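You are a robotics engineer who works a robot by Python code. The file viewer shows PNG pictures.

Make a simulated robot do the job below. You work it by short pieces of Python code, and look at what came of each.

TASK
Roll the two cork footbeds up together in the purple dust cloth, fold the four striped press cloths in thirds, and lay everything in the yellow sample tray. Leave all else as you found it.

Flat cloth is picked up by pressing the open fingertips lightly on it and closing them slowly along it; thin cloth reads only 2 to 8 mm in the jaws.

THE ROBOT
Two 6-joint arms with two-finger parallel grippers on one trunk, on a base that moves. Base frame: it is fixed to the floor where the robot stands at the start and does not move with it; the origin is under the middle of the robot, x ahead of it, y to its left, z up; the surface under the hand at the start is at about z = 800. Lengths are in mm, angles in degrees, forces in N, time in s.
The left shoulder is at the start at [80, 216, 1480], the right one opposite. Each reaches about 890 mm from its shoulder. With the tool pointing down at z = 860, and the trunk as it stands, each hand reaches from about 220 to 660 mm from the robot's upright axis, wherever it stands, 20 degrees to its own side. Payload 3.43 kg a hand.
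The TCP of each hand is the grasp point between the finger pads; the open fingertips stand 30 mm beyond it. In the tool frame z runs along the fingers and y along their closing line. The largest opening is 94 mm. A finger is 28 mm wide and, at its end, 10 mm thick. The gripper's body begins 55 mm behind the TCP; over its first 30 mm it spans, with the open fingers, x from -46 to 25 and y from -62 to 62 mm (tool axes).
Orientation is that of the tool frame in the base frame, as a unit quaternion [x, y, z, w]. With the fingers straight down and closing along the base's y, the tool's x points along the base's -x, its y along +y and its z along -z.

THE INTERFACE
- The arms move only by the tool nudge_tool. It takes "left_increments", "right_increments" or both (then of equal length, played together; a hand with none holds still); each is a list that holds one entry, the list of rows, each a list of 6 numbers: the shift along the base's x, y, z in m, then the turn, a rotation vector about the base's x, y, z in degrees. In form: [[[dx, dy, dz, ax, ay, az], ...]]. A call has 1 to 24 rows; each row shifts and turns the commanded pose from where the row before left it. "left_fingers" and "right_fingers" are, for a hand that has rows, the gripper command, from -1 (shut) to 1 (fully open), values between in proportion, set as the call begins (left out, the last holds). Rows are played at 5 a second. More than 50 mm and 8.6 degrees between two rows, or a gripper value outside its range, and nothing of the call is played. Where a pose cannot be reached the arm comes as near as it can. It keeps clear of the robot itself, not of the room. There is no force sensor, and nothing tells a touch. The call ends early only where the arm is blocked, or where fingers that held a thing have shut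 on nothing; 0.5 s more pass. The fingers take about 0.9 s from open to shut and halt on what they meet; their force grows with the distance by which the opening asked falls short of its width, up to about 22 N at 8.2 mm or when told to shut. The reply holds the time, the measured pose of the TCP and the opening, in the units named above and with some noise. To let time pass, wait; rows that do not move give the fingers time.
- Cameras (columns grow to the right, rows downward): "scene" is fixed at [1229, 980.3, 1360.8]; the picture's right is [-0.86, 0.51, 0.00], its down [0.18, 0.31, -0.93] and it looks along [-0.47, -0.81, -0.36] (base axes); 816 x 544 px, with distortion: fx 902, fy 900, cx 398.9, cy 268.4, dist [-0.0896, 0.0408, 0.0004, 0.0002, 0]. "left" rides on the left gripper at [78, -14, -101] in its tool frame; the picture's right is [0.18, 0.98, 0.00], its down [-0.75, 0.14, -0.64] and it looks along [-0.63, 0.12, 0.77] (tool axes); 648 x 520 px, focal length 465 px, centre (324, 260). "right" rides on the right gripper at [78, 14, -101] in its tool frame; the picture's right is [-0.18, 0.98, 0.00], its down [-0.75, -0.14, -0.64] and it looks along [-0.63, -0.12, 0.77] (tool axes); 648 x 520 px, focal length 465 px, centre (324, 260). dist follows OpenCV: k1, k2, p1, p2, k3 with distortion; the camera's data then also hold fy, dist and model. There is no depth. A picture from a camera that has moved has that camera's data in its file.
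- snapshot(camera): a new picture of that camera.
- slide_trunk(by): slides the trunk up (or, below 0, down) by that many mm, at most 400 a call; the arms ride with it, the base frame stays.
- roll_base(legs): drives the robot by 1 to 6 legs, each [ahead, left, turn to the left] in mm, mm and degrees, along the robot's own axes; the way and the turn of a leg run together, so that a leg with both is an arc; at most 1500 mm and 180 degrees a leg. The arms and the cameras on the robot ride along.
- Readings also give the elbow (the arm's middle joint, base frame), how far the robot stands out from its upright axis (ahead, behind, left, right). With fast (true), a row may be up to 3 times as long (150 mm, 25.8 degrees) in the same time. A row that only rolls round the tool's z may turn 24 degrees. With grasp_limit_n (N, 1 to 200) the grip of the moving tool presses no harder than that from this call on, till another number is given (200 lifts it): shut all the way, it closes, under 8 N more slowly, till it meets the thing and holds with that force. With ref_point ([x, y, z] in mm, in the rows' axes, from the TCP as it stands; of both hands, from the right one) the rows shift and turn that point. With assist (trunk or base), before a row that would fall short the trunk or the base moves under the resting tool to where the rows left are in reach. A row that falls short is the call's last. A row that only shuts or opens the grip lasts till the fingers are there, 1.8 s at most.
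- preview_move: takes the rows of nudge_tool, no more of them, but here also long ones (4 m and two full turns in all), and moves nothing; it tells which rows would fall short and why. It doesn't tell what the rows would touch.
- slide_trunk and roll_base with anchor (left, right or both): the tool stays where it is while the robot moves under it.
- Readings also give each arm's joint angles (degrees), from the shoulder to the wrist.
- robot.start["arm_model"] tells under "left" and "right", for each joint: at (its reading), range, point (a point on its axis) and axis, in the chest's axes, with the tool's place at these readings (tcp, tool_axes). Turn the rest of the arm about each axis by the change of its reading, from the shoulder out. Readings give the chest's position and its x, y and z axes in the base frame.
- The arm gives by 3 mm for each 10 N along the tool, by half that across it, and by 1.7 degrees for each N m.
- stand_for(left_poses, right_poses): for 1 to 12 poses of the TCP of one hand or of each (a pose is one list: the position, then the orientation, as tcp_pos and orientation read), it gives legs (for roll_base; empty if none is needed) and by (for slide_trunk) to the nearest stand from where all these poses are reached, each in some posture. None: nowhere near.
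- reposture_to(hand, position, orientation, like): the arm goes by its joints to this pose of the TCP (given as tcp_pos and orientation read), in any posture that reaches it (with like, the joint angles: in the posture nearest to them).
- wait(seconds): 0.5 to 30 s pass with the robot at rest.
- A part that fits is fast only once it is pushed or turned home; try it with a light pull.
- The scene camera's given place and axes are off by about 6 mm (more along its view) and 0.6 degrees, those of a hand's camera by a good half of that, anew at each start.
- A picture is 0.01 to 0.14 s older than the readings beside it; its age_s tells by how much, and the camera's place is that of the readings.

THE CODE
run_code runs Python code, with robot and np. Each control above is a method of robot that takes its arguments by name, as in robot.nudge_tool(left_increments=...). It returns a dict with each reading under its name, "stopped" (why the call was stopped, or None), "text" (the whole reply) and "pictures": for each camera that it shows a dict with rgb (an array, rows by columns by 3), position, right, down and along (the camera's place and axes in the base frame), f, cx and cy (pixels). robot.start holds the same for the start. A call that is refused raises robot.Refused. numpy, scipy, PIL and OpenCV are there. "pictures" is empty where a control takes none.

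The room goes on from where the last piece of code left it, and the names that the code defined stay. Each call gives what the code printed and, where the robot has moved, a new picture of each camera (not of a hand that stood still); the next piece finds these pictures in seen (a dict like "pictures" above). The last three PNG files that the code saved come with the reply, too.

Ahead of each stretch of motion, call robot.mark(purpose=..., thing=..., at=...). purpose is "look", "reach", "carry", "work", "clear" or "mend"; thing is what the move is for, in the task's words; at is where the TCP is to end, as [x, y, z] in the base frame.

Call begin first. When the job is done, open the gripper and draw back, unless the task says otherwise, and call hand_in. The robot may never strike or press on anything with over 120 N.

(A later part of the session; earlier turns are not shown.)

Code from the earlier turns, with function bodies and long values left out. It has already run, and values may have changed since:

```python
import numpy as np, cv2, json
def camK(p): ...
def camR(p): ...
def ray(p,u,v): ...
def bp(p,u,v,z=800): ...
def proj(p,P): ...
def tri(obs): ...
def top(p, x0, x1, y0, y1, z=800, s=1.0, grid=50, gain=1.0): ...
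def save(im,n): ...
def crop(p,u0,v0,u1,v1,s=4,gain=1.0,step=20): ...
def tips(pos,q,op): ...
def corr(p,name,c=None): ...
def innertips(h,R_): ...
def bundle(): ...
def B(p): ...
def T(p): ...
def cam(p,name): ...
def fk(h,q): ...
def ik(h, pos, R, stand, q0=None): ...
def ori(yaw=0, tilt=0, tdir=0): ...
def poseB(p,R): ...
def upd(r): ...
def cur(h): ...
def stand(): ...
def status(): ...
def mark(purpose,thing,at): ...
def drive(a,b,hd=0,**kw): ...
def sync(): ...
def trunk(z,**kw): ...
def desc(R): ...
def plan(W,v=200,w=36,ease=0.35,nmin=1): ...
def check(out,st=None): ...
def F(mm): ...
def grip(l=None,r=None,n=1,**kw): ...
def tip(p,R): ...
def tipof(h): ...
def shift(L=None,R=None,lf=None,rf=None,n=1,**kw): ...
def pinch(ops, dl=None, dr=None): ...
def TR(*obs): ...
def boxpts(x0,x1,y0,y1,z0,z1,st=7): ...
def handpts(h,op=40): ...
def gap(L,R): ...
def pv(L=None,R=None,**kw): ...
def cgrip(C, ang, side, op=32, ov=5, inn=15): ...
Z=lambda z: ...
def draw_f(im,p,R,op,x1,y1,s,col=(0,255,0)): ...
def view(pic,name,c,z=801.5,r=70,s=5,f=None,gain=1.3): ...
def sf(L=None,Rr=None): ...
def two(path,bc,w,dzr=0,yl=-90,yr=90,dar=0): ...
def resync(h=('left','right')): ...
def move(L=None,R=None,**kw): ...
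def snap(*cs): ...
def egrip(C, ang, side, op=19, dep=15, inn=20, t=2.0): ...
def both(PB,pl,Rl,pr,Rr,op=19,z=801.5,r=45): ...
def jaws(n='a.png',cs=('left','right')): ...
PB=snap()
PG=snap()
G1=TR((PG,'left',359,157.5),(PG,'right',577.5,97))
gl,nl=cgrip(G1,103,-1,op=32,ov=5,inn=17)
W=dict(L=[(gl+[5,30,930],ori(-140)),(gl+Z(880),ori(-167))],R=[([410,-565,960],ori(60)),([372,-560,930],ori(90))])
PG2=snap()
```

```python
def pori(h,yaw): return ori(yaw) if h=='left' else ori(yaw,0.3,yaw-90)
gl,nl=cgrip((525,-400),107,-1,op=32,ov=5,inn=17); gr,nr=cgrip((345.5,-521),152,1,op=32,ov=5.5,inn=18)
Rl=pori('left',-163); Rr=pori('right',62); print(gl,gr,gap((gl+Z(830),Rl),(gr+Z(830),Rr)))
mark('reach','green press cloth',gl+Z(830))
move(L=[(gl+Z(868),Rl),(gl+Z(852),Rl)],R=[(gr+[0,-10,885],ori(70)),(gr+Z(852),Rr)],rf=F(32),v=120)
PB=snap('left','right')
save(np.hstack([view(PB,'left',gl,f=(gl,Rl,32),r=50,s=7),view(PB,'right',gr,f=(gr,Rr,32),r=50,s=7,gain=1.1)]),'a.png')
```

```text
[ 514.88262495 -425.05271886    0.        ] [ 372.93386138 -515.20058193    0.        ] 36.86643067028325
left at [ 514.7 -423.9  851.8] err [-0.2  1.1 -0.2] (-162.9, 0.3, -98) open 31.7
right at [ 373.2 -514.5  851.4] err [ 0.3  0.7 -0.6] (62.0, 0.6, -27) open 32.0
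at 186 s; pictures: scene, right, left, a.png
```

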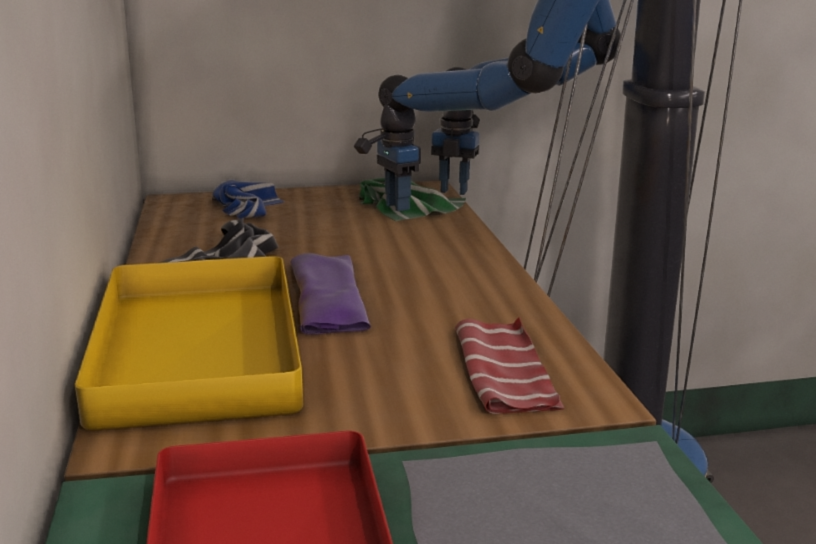

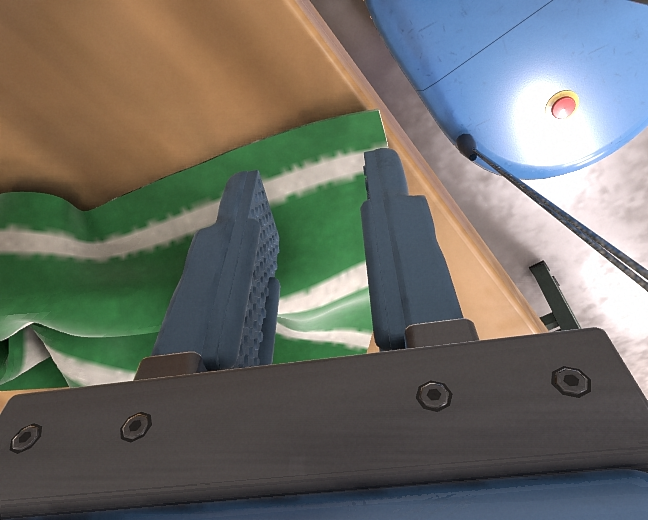

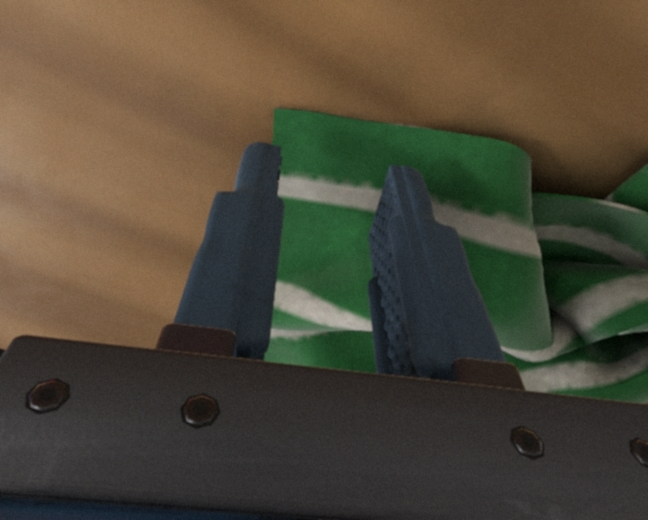

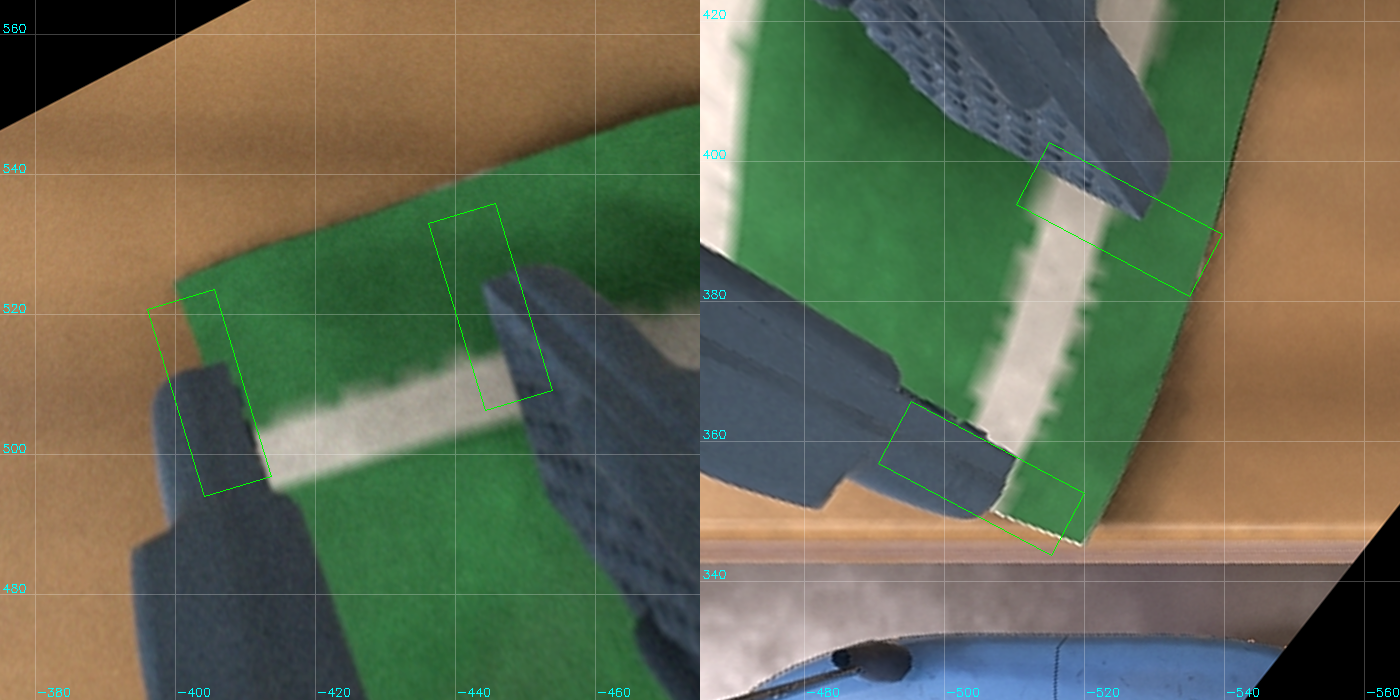

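```python
gl=gl+[0,-1.8,0]
move(L=[(gl+Z(837),Rl),(gl+Z(828.2),Rl)],R=[(gr+Z(837),Rr),(gr+Z(828.5),Rr)],v=[70,30])
mark('work','green press cloth',gl+Z(831))
pinch([32,22,13],[0,0,0],[0,0,0]); a=jaws()
```

```text
left at [ 514.6 -426.5  831.6] err [-0.3  0.4  3.4] (-162.9, 0.5, -58) open 31.7
right at [ 373.1 -514.2  831.6] err [0.2 1.  3.1] (62.1, 0.7, -31) open 31.7
open 21.6 22.0; open 13.0 12.6;
at 190 s; pictures: scene, right, left, a.png
```

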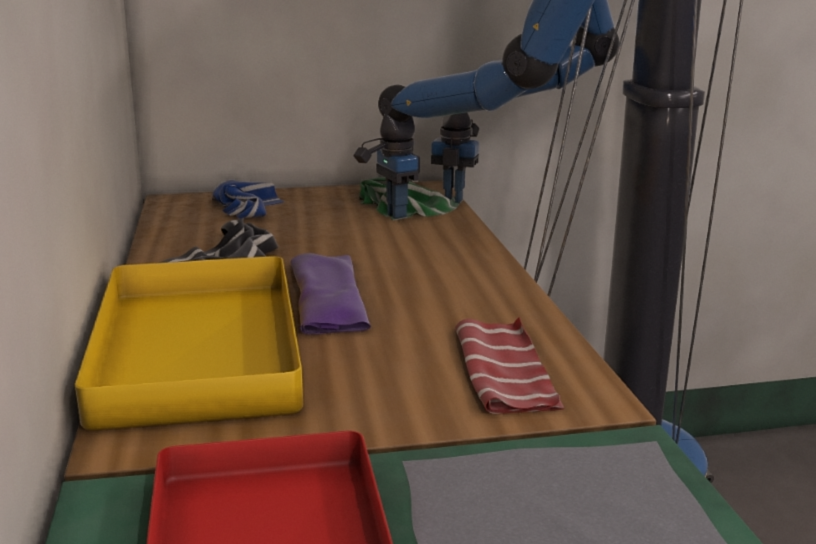

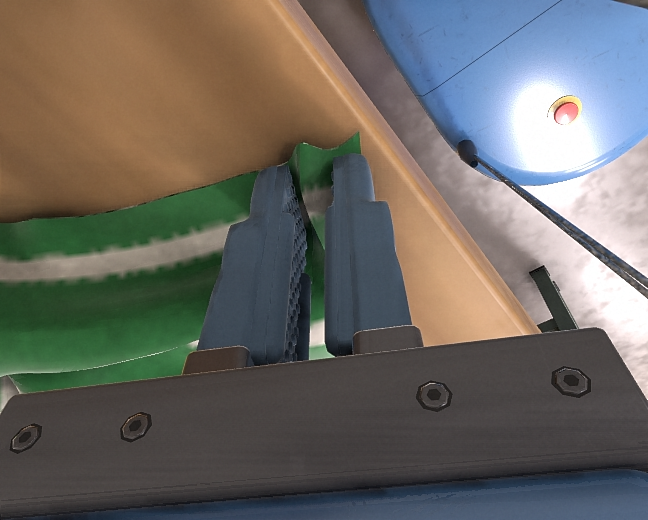

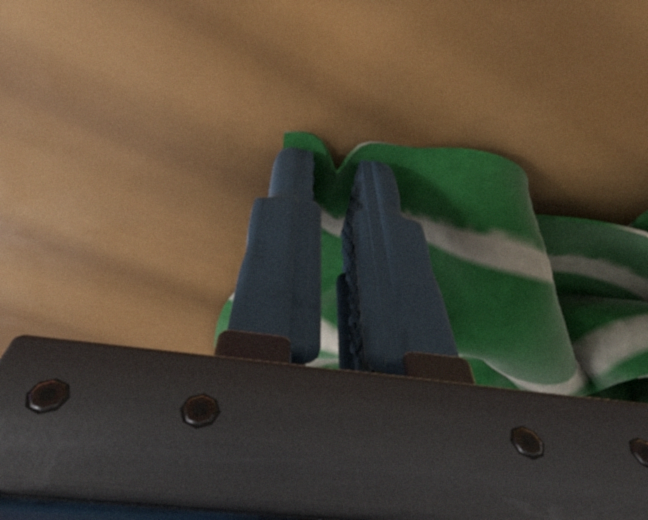

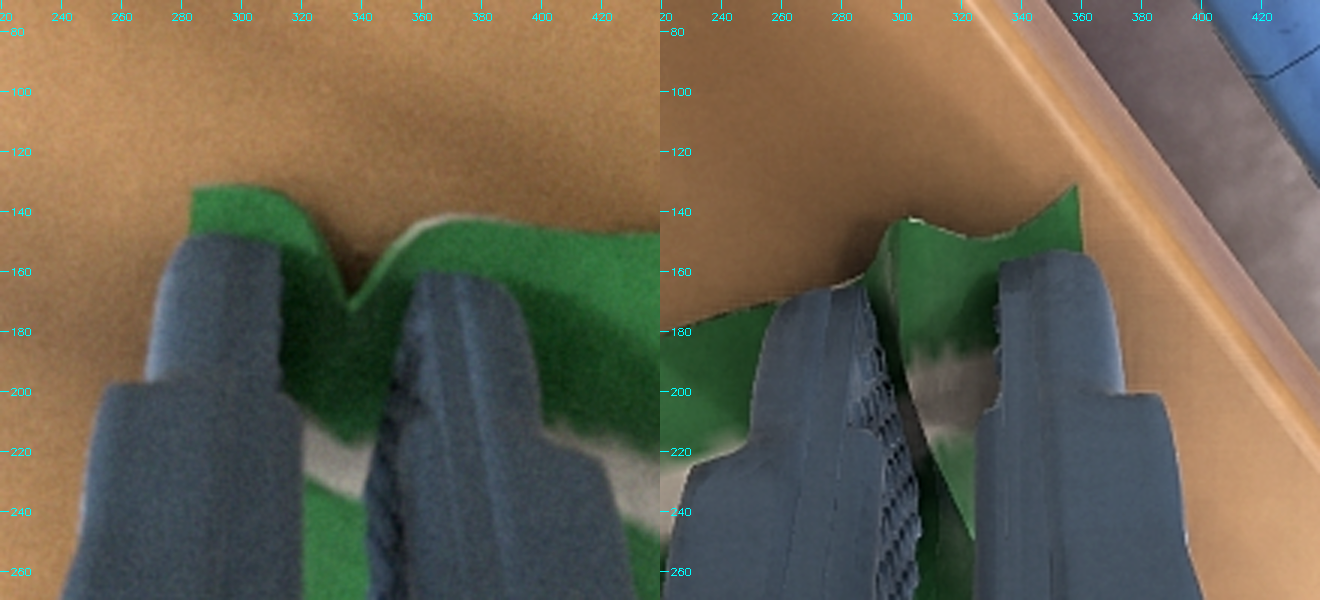

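```python
pinch([13,0],[0,0,0],[0,0,0])
mark('work','green press cloth',[580,-200,1150])
W=dict(L=[tip([517,-410,870],ori(-150,2,0)),tip([548,-330,1000],ori(-112,20,0)),tip([600,-195,1130],ori(-90,42,0))],
       R=[tip([392,-525,870],ori(65,2,0)),tip([490,-510,1000],ori(78,20,0)),tip([600,-398,1130],ori(90,42,0))])
pv(**W,v=[120,180,180])
move(**W,v=[120,180,180])
PB=snap('scene'); save(crop(PB['scene'],260,0,500,280,s=4,gain=1.8),'a.png')
```

```text
open 2.5 2.5; 
rows 17 gaps [36, 36, 39, 42, 44, 46, 50, 54, 59, 67, 76, 86, 93, 97, 99, 101, 102, 103] 103
min b {'left': -499, 'right': -620}
every row is in reach
left at [ 579.7 -194.6 1152.8] err [-0.2  0.4  0.5] (-90.2, 41.9, 0) open 2.2
right at [ 579.7 -397.  1152.7] err [-0.3  1.   0.4] (90.1, 42.2, 0) open 2.5
at 196 s; pictures: scene, right, left, a.png
```

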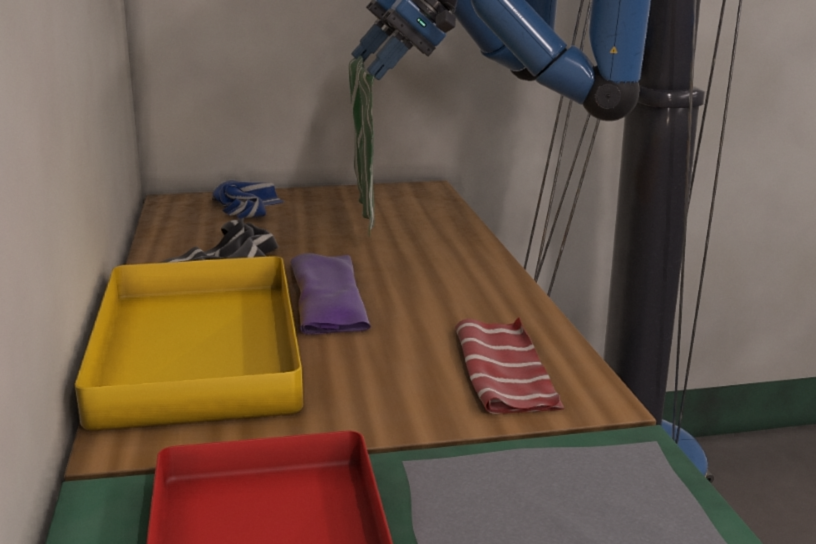

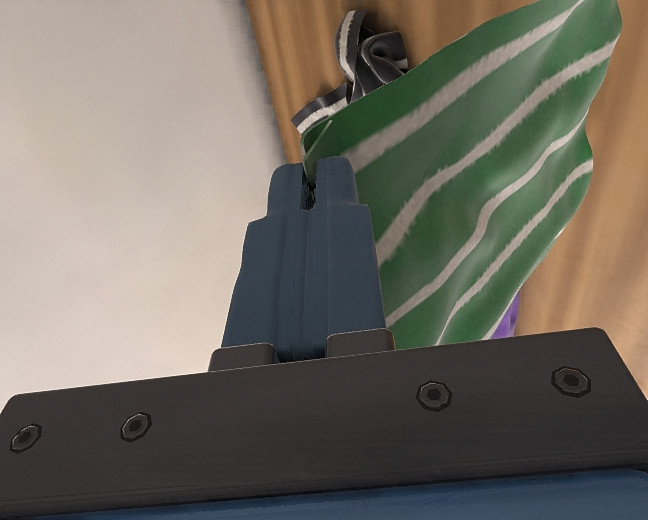

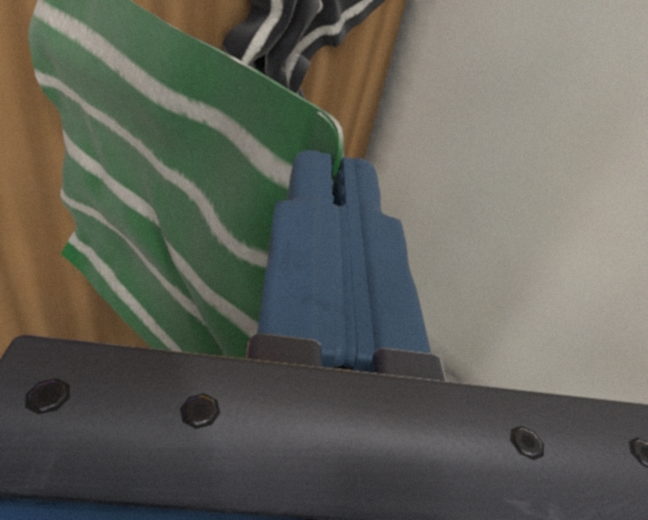

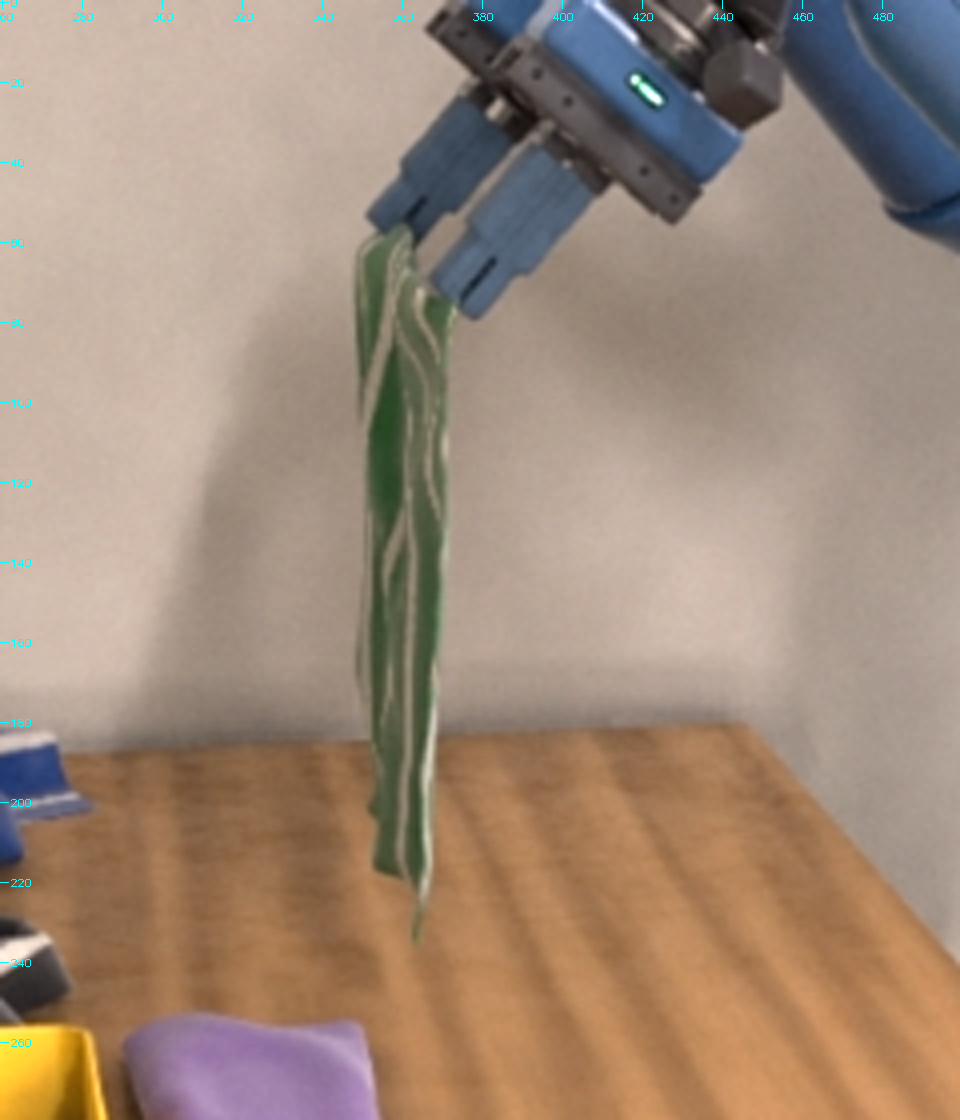

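```python
W=two([(680,1125,42),(730,1098,42),(695,1055,38),(525,890,14),(445,852,6),(374,842,2)],-296,205)
vv=[170,120,130,180,140,110]
pv(**W,v=vv)
move(**W,v=vv)
PB=snap()
save(crop(PB['scene'],320,150,560,290,s=5,gain=1.7),'a.png')
save(np.hstack([top(cam(PB[c],c),330,680,-450,-140,z=801,s=1.8,grid=20,gain=1.3) for c in('scene','left','right')]),'c.png')
```

```text
rows 21 gaps [103, 104, 105, 105, 104, 105, 105, 105, 104, 105, 105] 105
min b {'left': -245, 'right': -500}
every row is in reach
left at [ 372.7 -193.   872.2] err [-0.3  0.5  0.2] (-90.2, 1.9, -2) open 2.2
right at [ 373.  -397.5  871.8] err [ 0.   1.  -0.2] (89.9, 2.1, -9) open 2.5
at 202 s; pictures: scene, right, left, a.png, c.png
```

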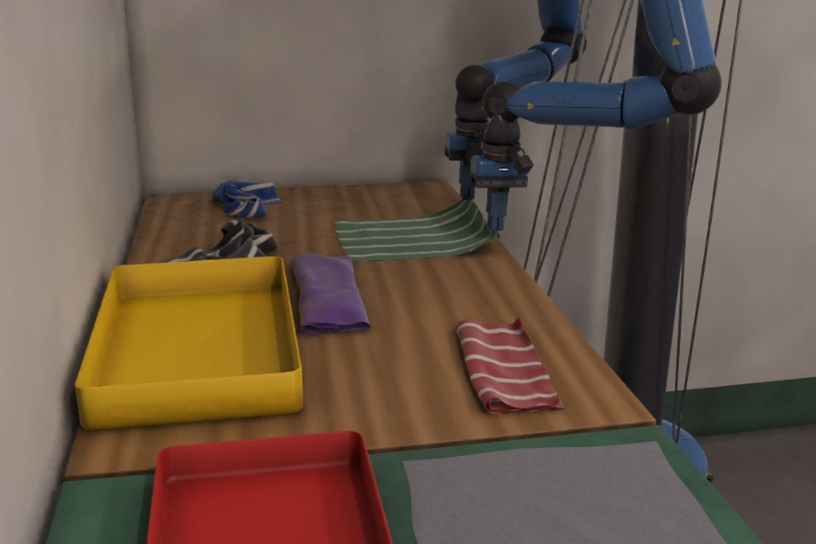

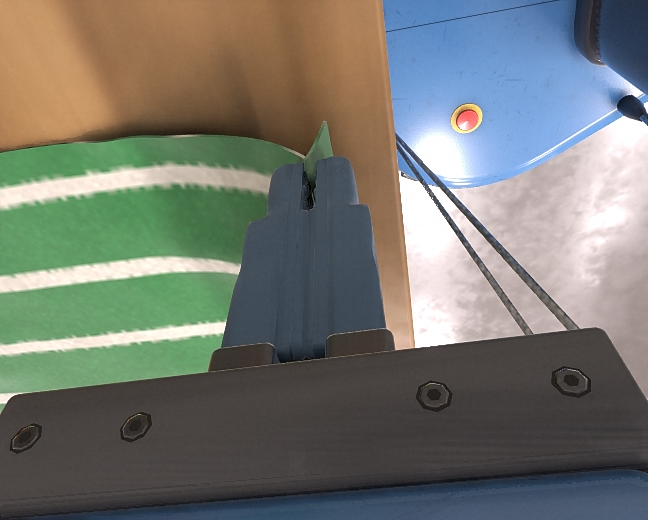

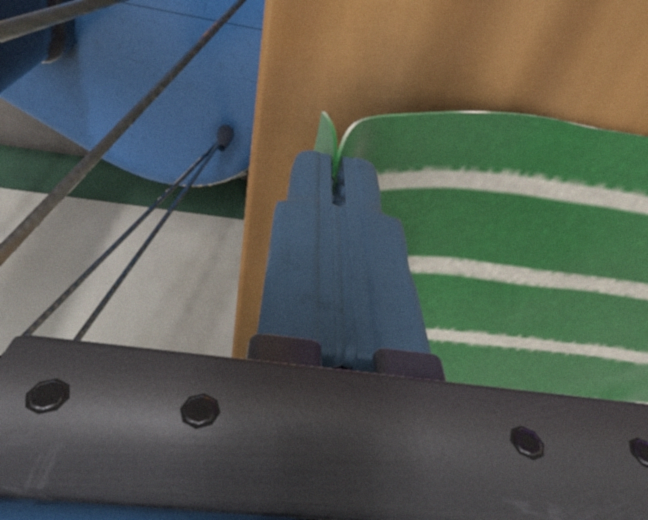

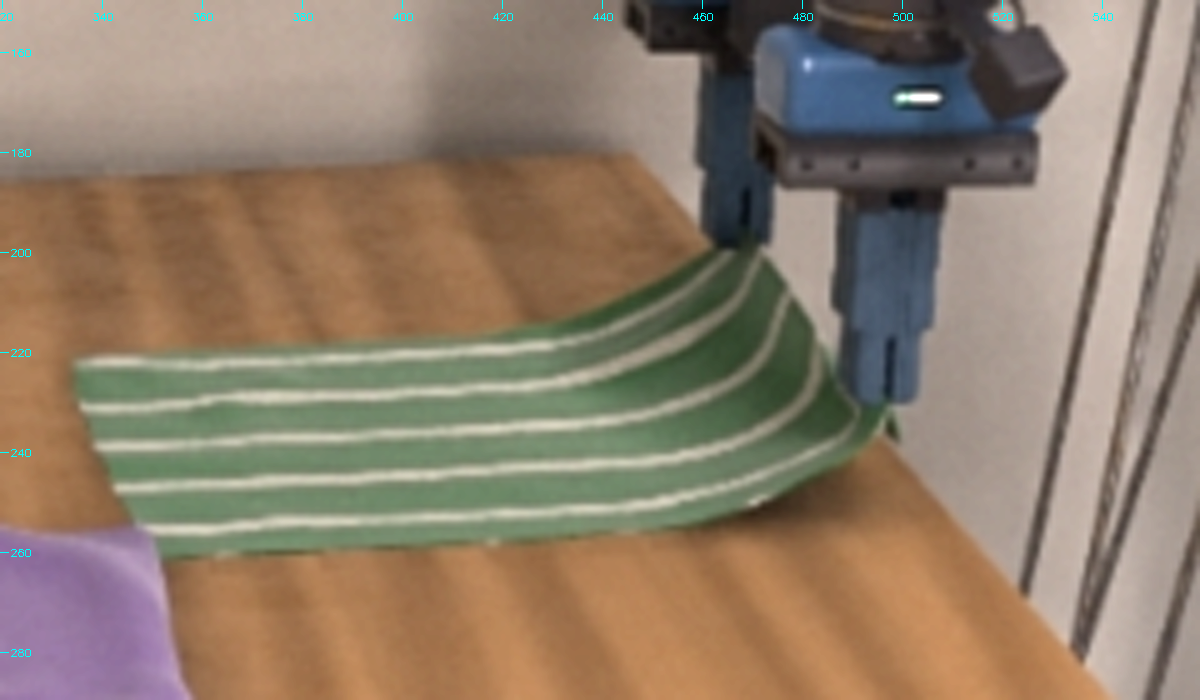

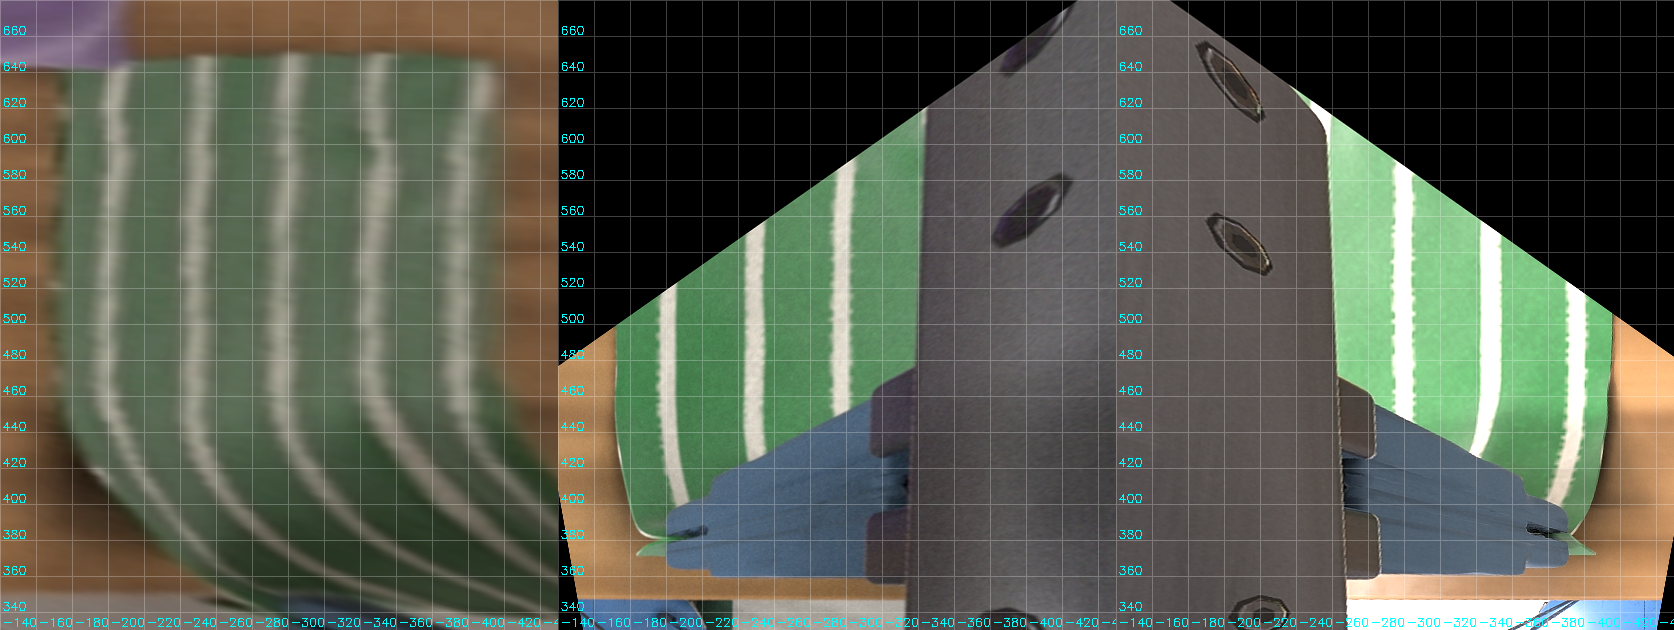

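```python
mark('work','green press cloth',[516,-192,854])
W=two([(380,822,0),(402,848,-3),(438,866,-9),(480,854,-15),(507,825,-20)],-294,206)
pv(**W,v=85,w=28)
move(**W,v=85,w=28)
PB=snap()
save(np.hstack([top(cam(PB[c],c),380,680,-450,-140,z=803,s=2.4,grid=20,gain=1.3) for c in('left','right')]),'c.png')
```

```text
rows 13 gaps [105, 105, 105, 105, 106, 106, 106, 105, 105, 106, 105, 105, 106, 105] 105
min b {'left': -243, 'right': -500}
every row is in reach
left at [ 516.  -190.7  853. ] err [-1.3  0.3 -0.2] (-89.9, 19.8, 179) open 2.2
right at [ 517.2 -396.6  852.7] err [-0.   0.4 -0.5] (90.0, 20.0, 180) open 2.5
at 206 s; pictures: scene, right, left, c.png
```

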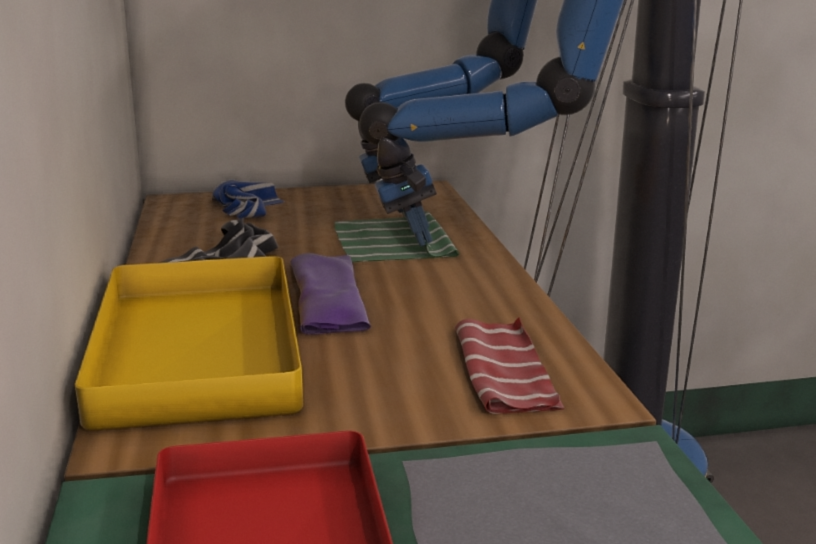

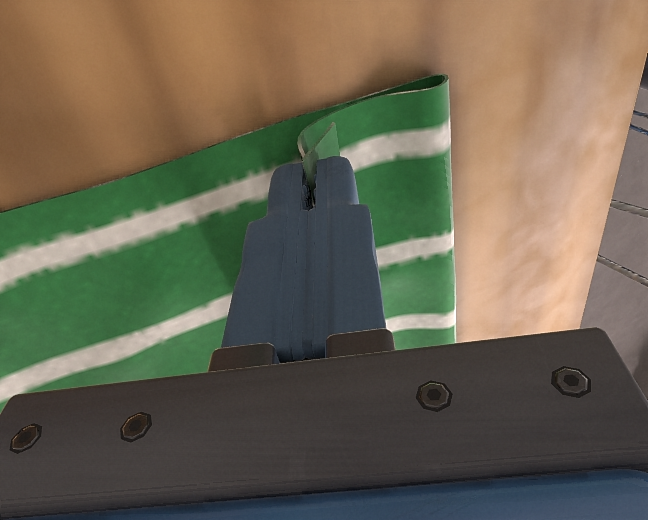

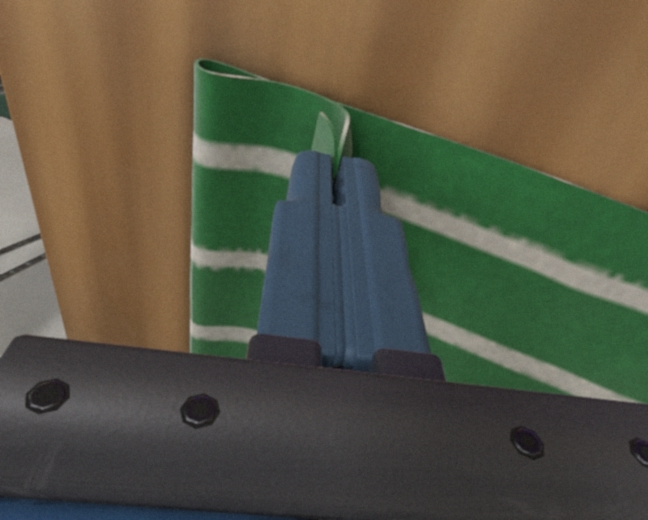

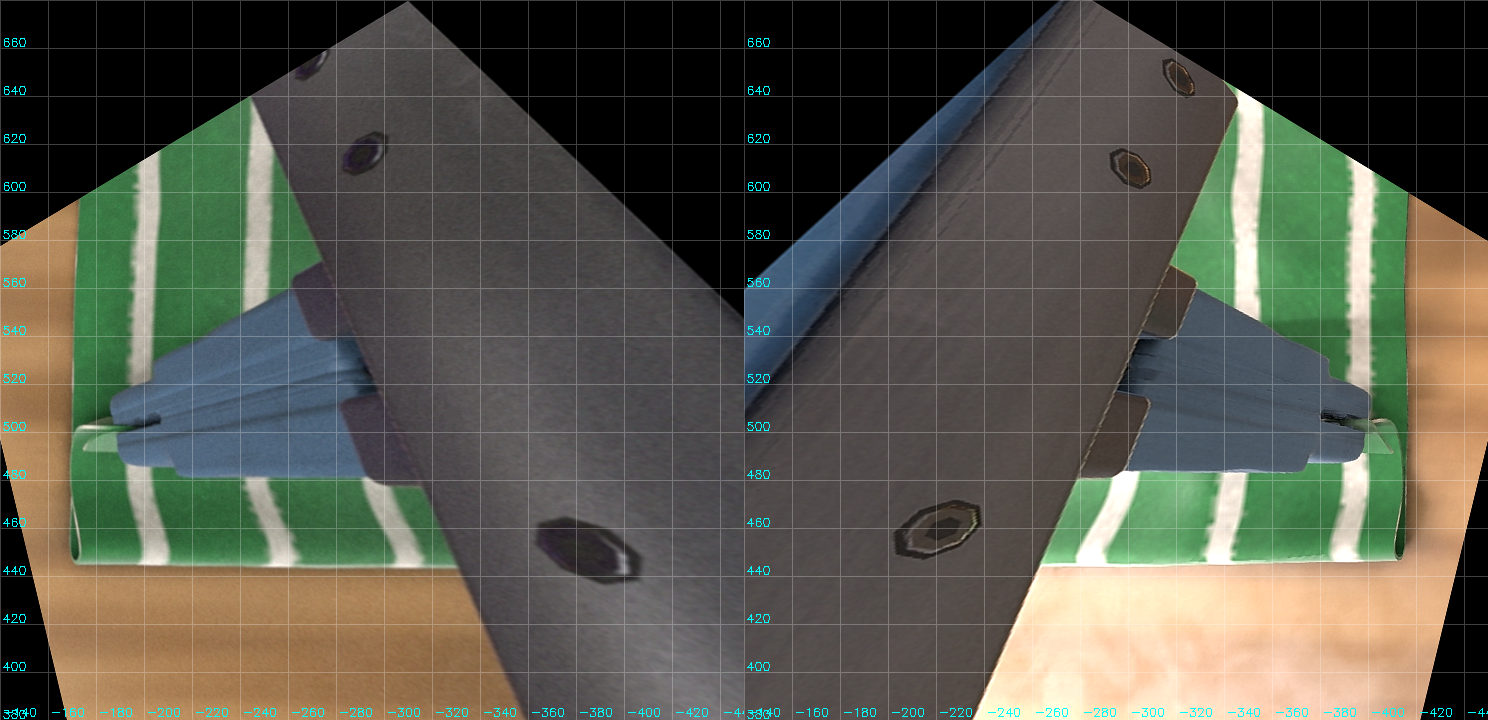

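```python
move(**two([(492,818,-18),(482,812,-15)],-294,206),v=45)
PB=snap('left','right')
save(np.hstack([top(cam(PB[c],c),380,680,-450,-140,z=803,s=2.4,grid=20,gain=1.3) for c in('left','right')]),'c.png')
```

```text
left at [ 489.2 -190.8  840.7] err [-0.5  0.2 -0.3] (-90.2, 15.1, 180) open 2.2
right at [ 490.  -396.7  840.8] err [ 0.3  0.3 -0.2] (89.8, 14.9, -180) open 2.5
at 208 s; pictures: scene, right, left, c.png
```

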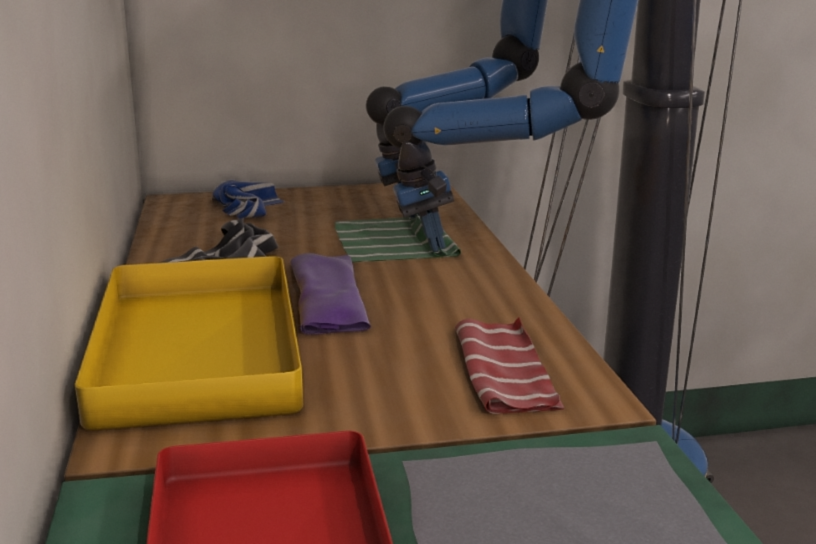

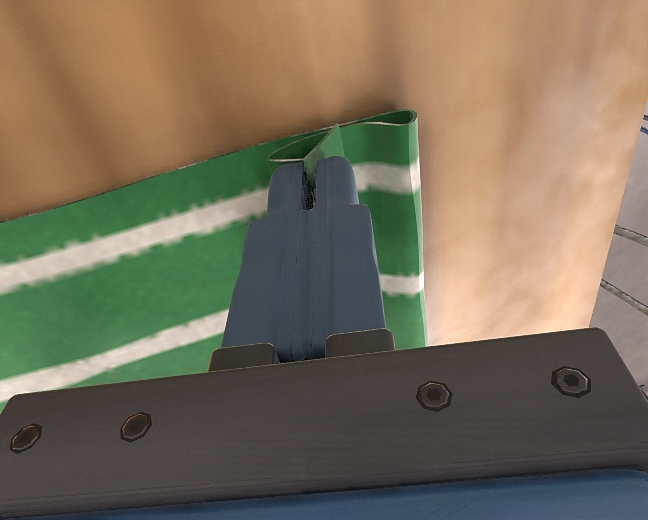

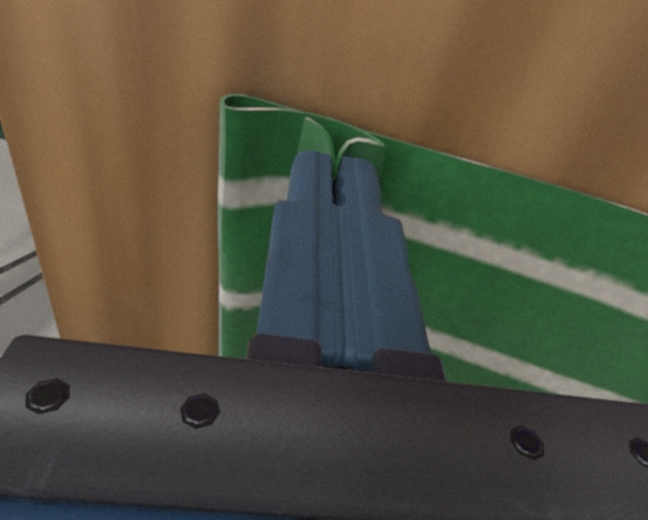

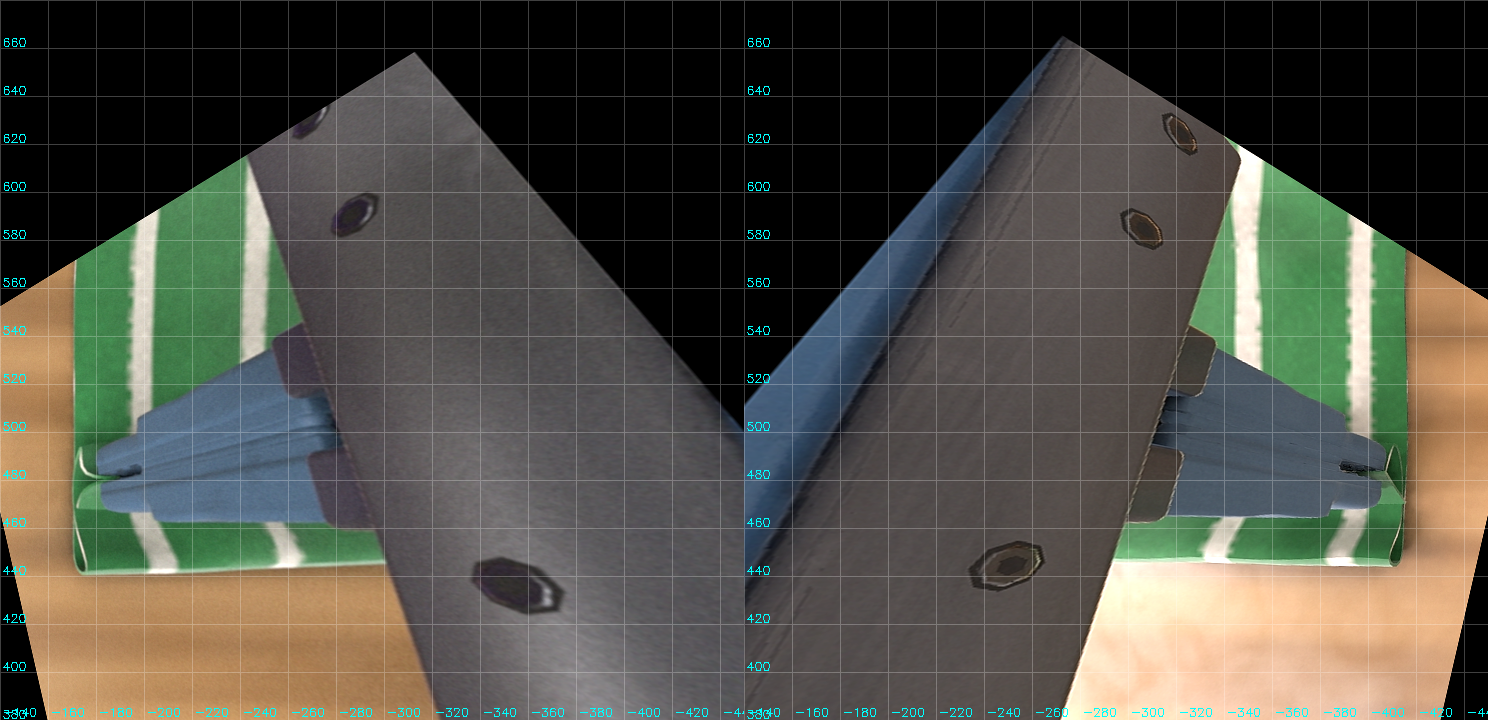

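```python
move(**two([(498,818,-18),(509,823,-20)],-294,206),v=60)
mark('clear','green press cloth',[560,-192,890])
grip(l=F(50),r=F(50))
W=two([(520,845,-16),(560,865,-8)],-294,206)
move(**W,v=[60,130],quiet=True)
mark('reach','green press cloth',[625,-194,831])
W=two([(605,850,-2),(624,828,0)],-296,206)
move(**W,lf=F(32),rf=F(32),v=130)
PB=snap()
save(crop(PB['scene'],300,150,540,290,s=5,gain=1.7),'a.png')
save(np.hstack([top(cam(PB[c],c),420,700,-450,-140,z=802,s=2.4,grid=20,gain=1.3) for c in('left','right')]),'c.png')
```

```text
left at [ 518.6 -190.4  851.4] err [-0.6  0.6  0.2] (-90.0, 19.8, -180) open 2.2
right at [ 519.6 -395.9  850.6] err [ 0.4  1.1 -0.6] (90.4, 20.0, -180) open 2.5
open 49.7 50.0
left at [ 623.8 -192.2  857.9] err [-0.2  0.8 -0.1] (-90.2, 0.2, 145) open 31.7
right at [ 624.3 -397.7  858.2] err [0.3 1.3 0.2] (89.8, 0.4, -54) open 32.0
at 213 s; pictures: scene, right, left, a.png, c.png
```

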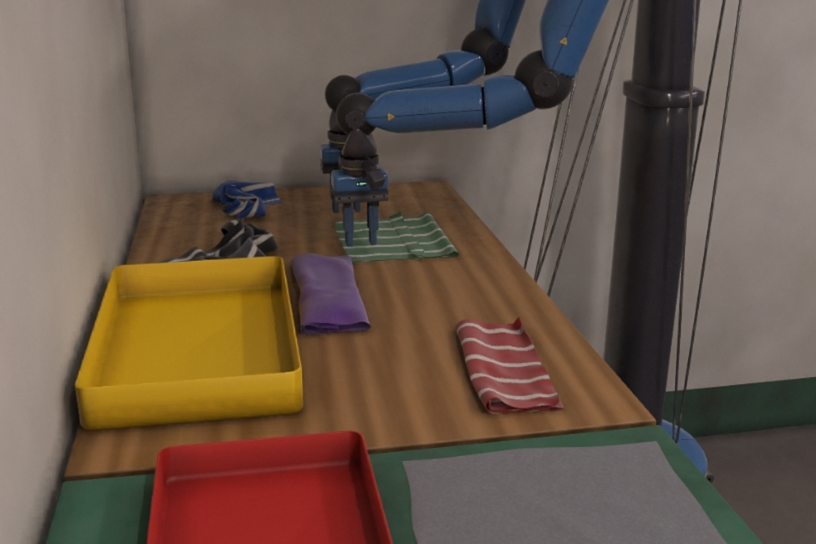

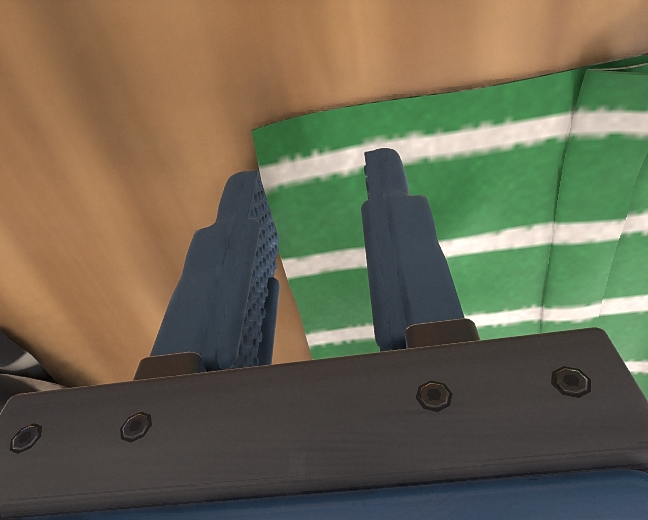

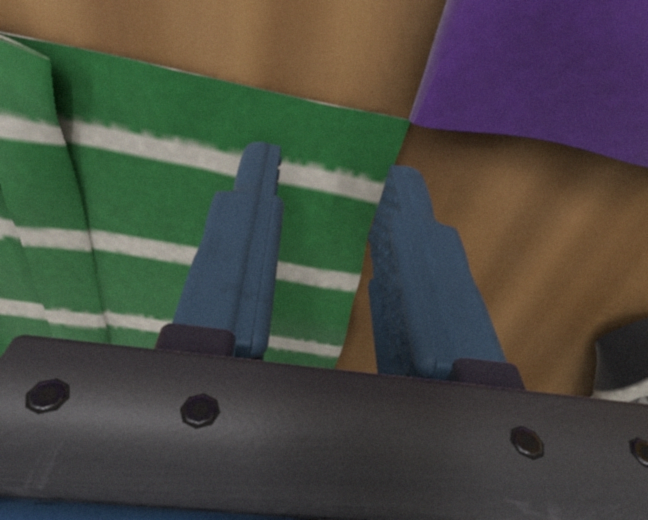

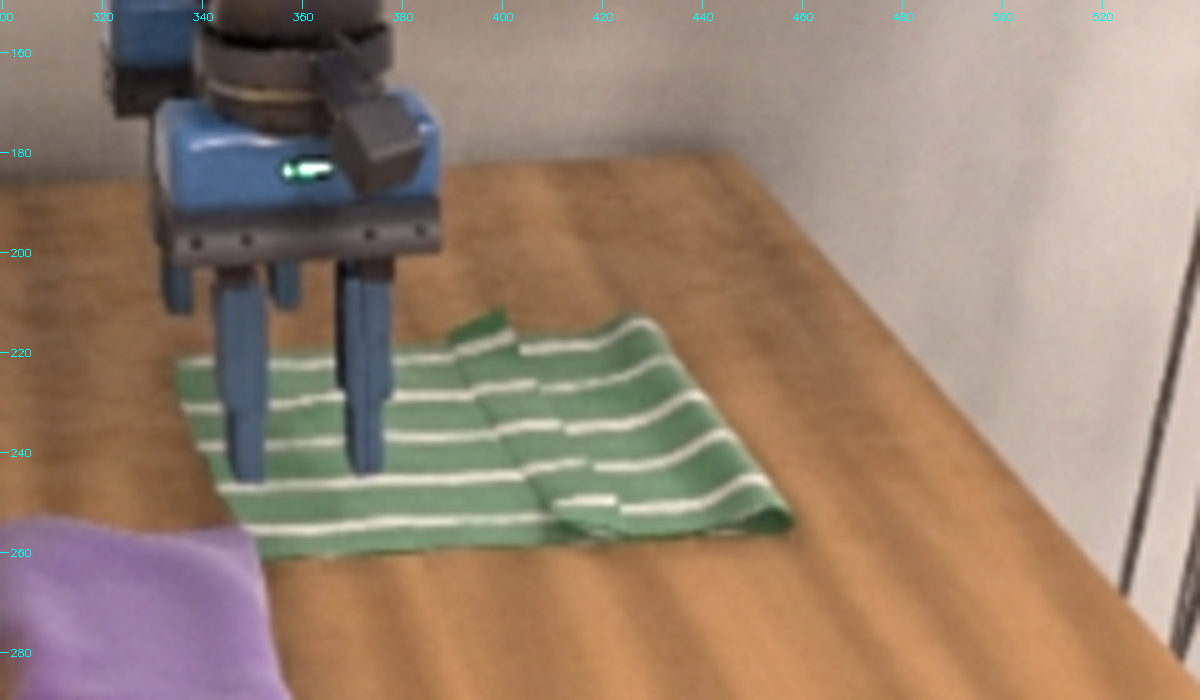

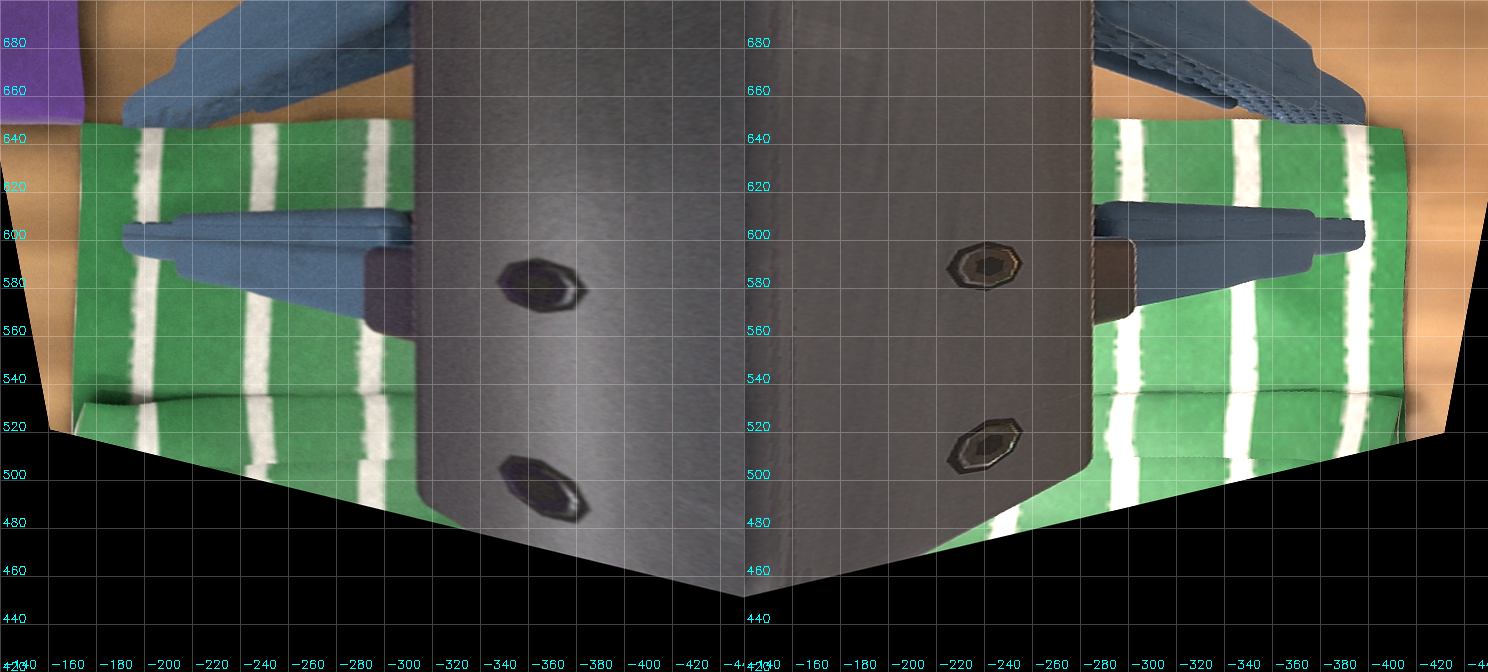

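```python
mark('mend','green press cloth',[533,-196,835])
move(L=[([570,-196,862],ori(-90)),([533,-198,852],ori(-90))],R=[([570,-394,862],ori(90)),([533,-392,852],ori(90))],lf=F(70),rf=F(70),v=130)
PB=snap()
save(np.vstack([crop(PB['left'],120,60,520,260,s=3,gain=1.7),crop(PB['right'],120,60,520,260,s=3,gain=1.2)]),'a.png')
save(np.hstack([top(cam(PB[c],c),420,620,-450,-140,z=806,s=2.6,grid=20,gain=1.3) for c in('left','right')]),'c.png')
```

```text
left at [ 533.1 -197.6  851.5] err [ 0.1  0.4 -0.5] (-90.2, 0.2, 145) open 69.8
right at [ 532.9 -391.   852.1] err [-0.1  1.   0.1] (89.8, 0.4, -54) open 70.2
at 215 s; pictures: scene, right, left, a.png, c.png
```

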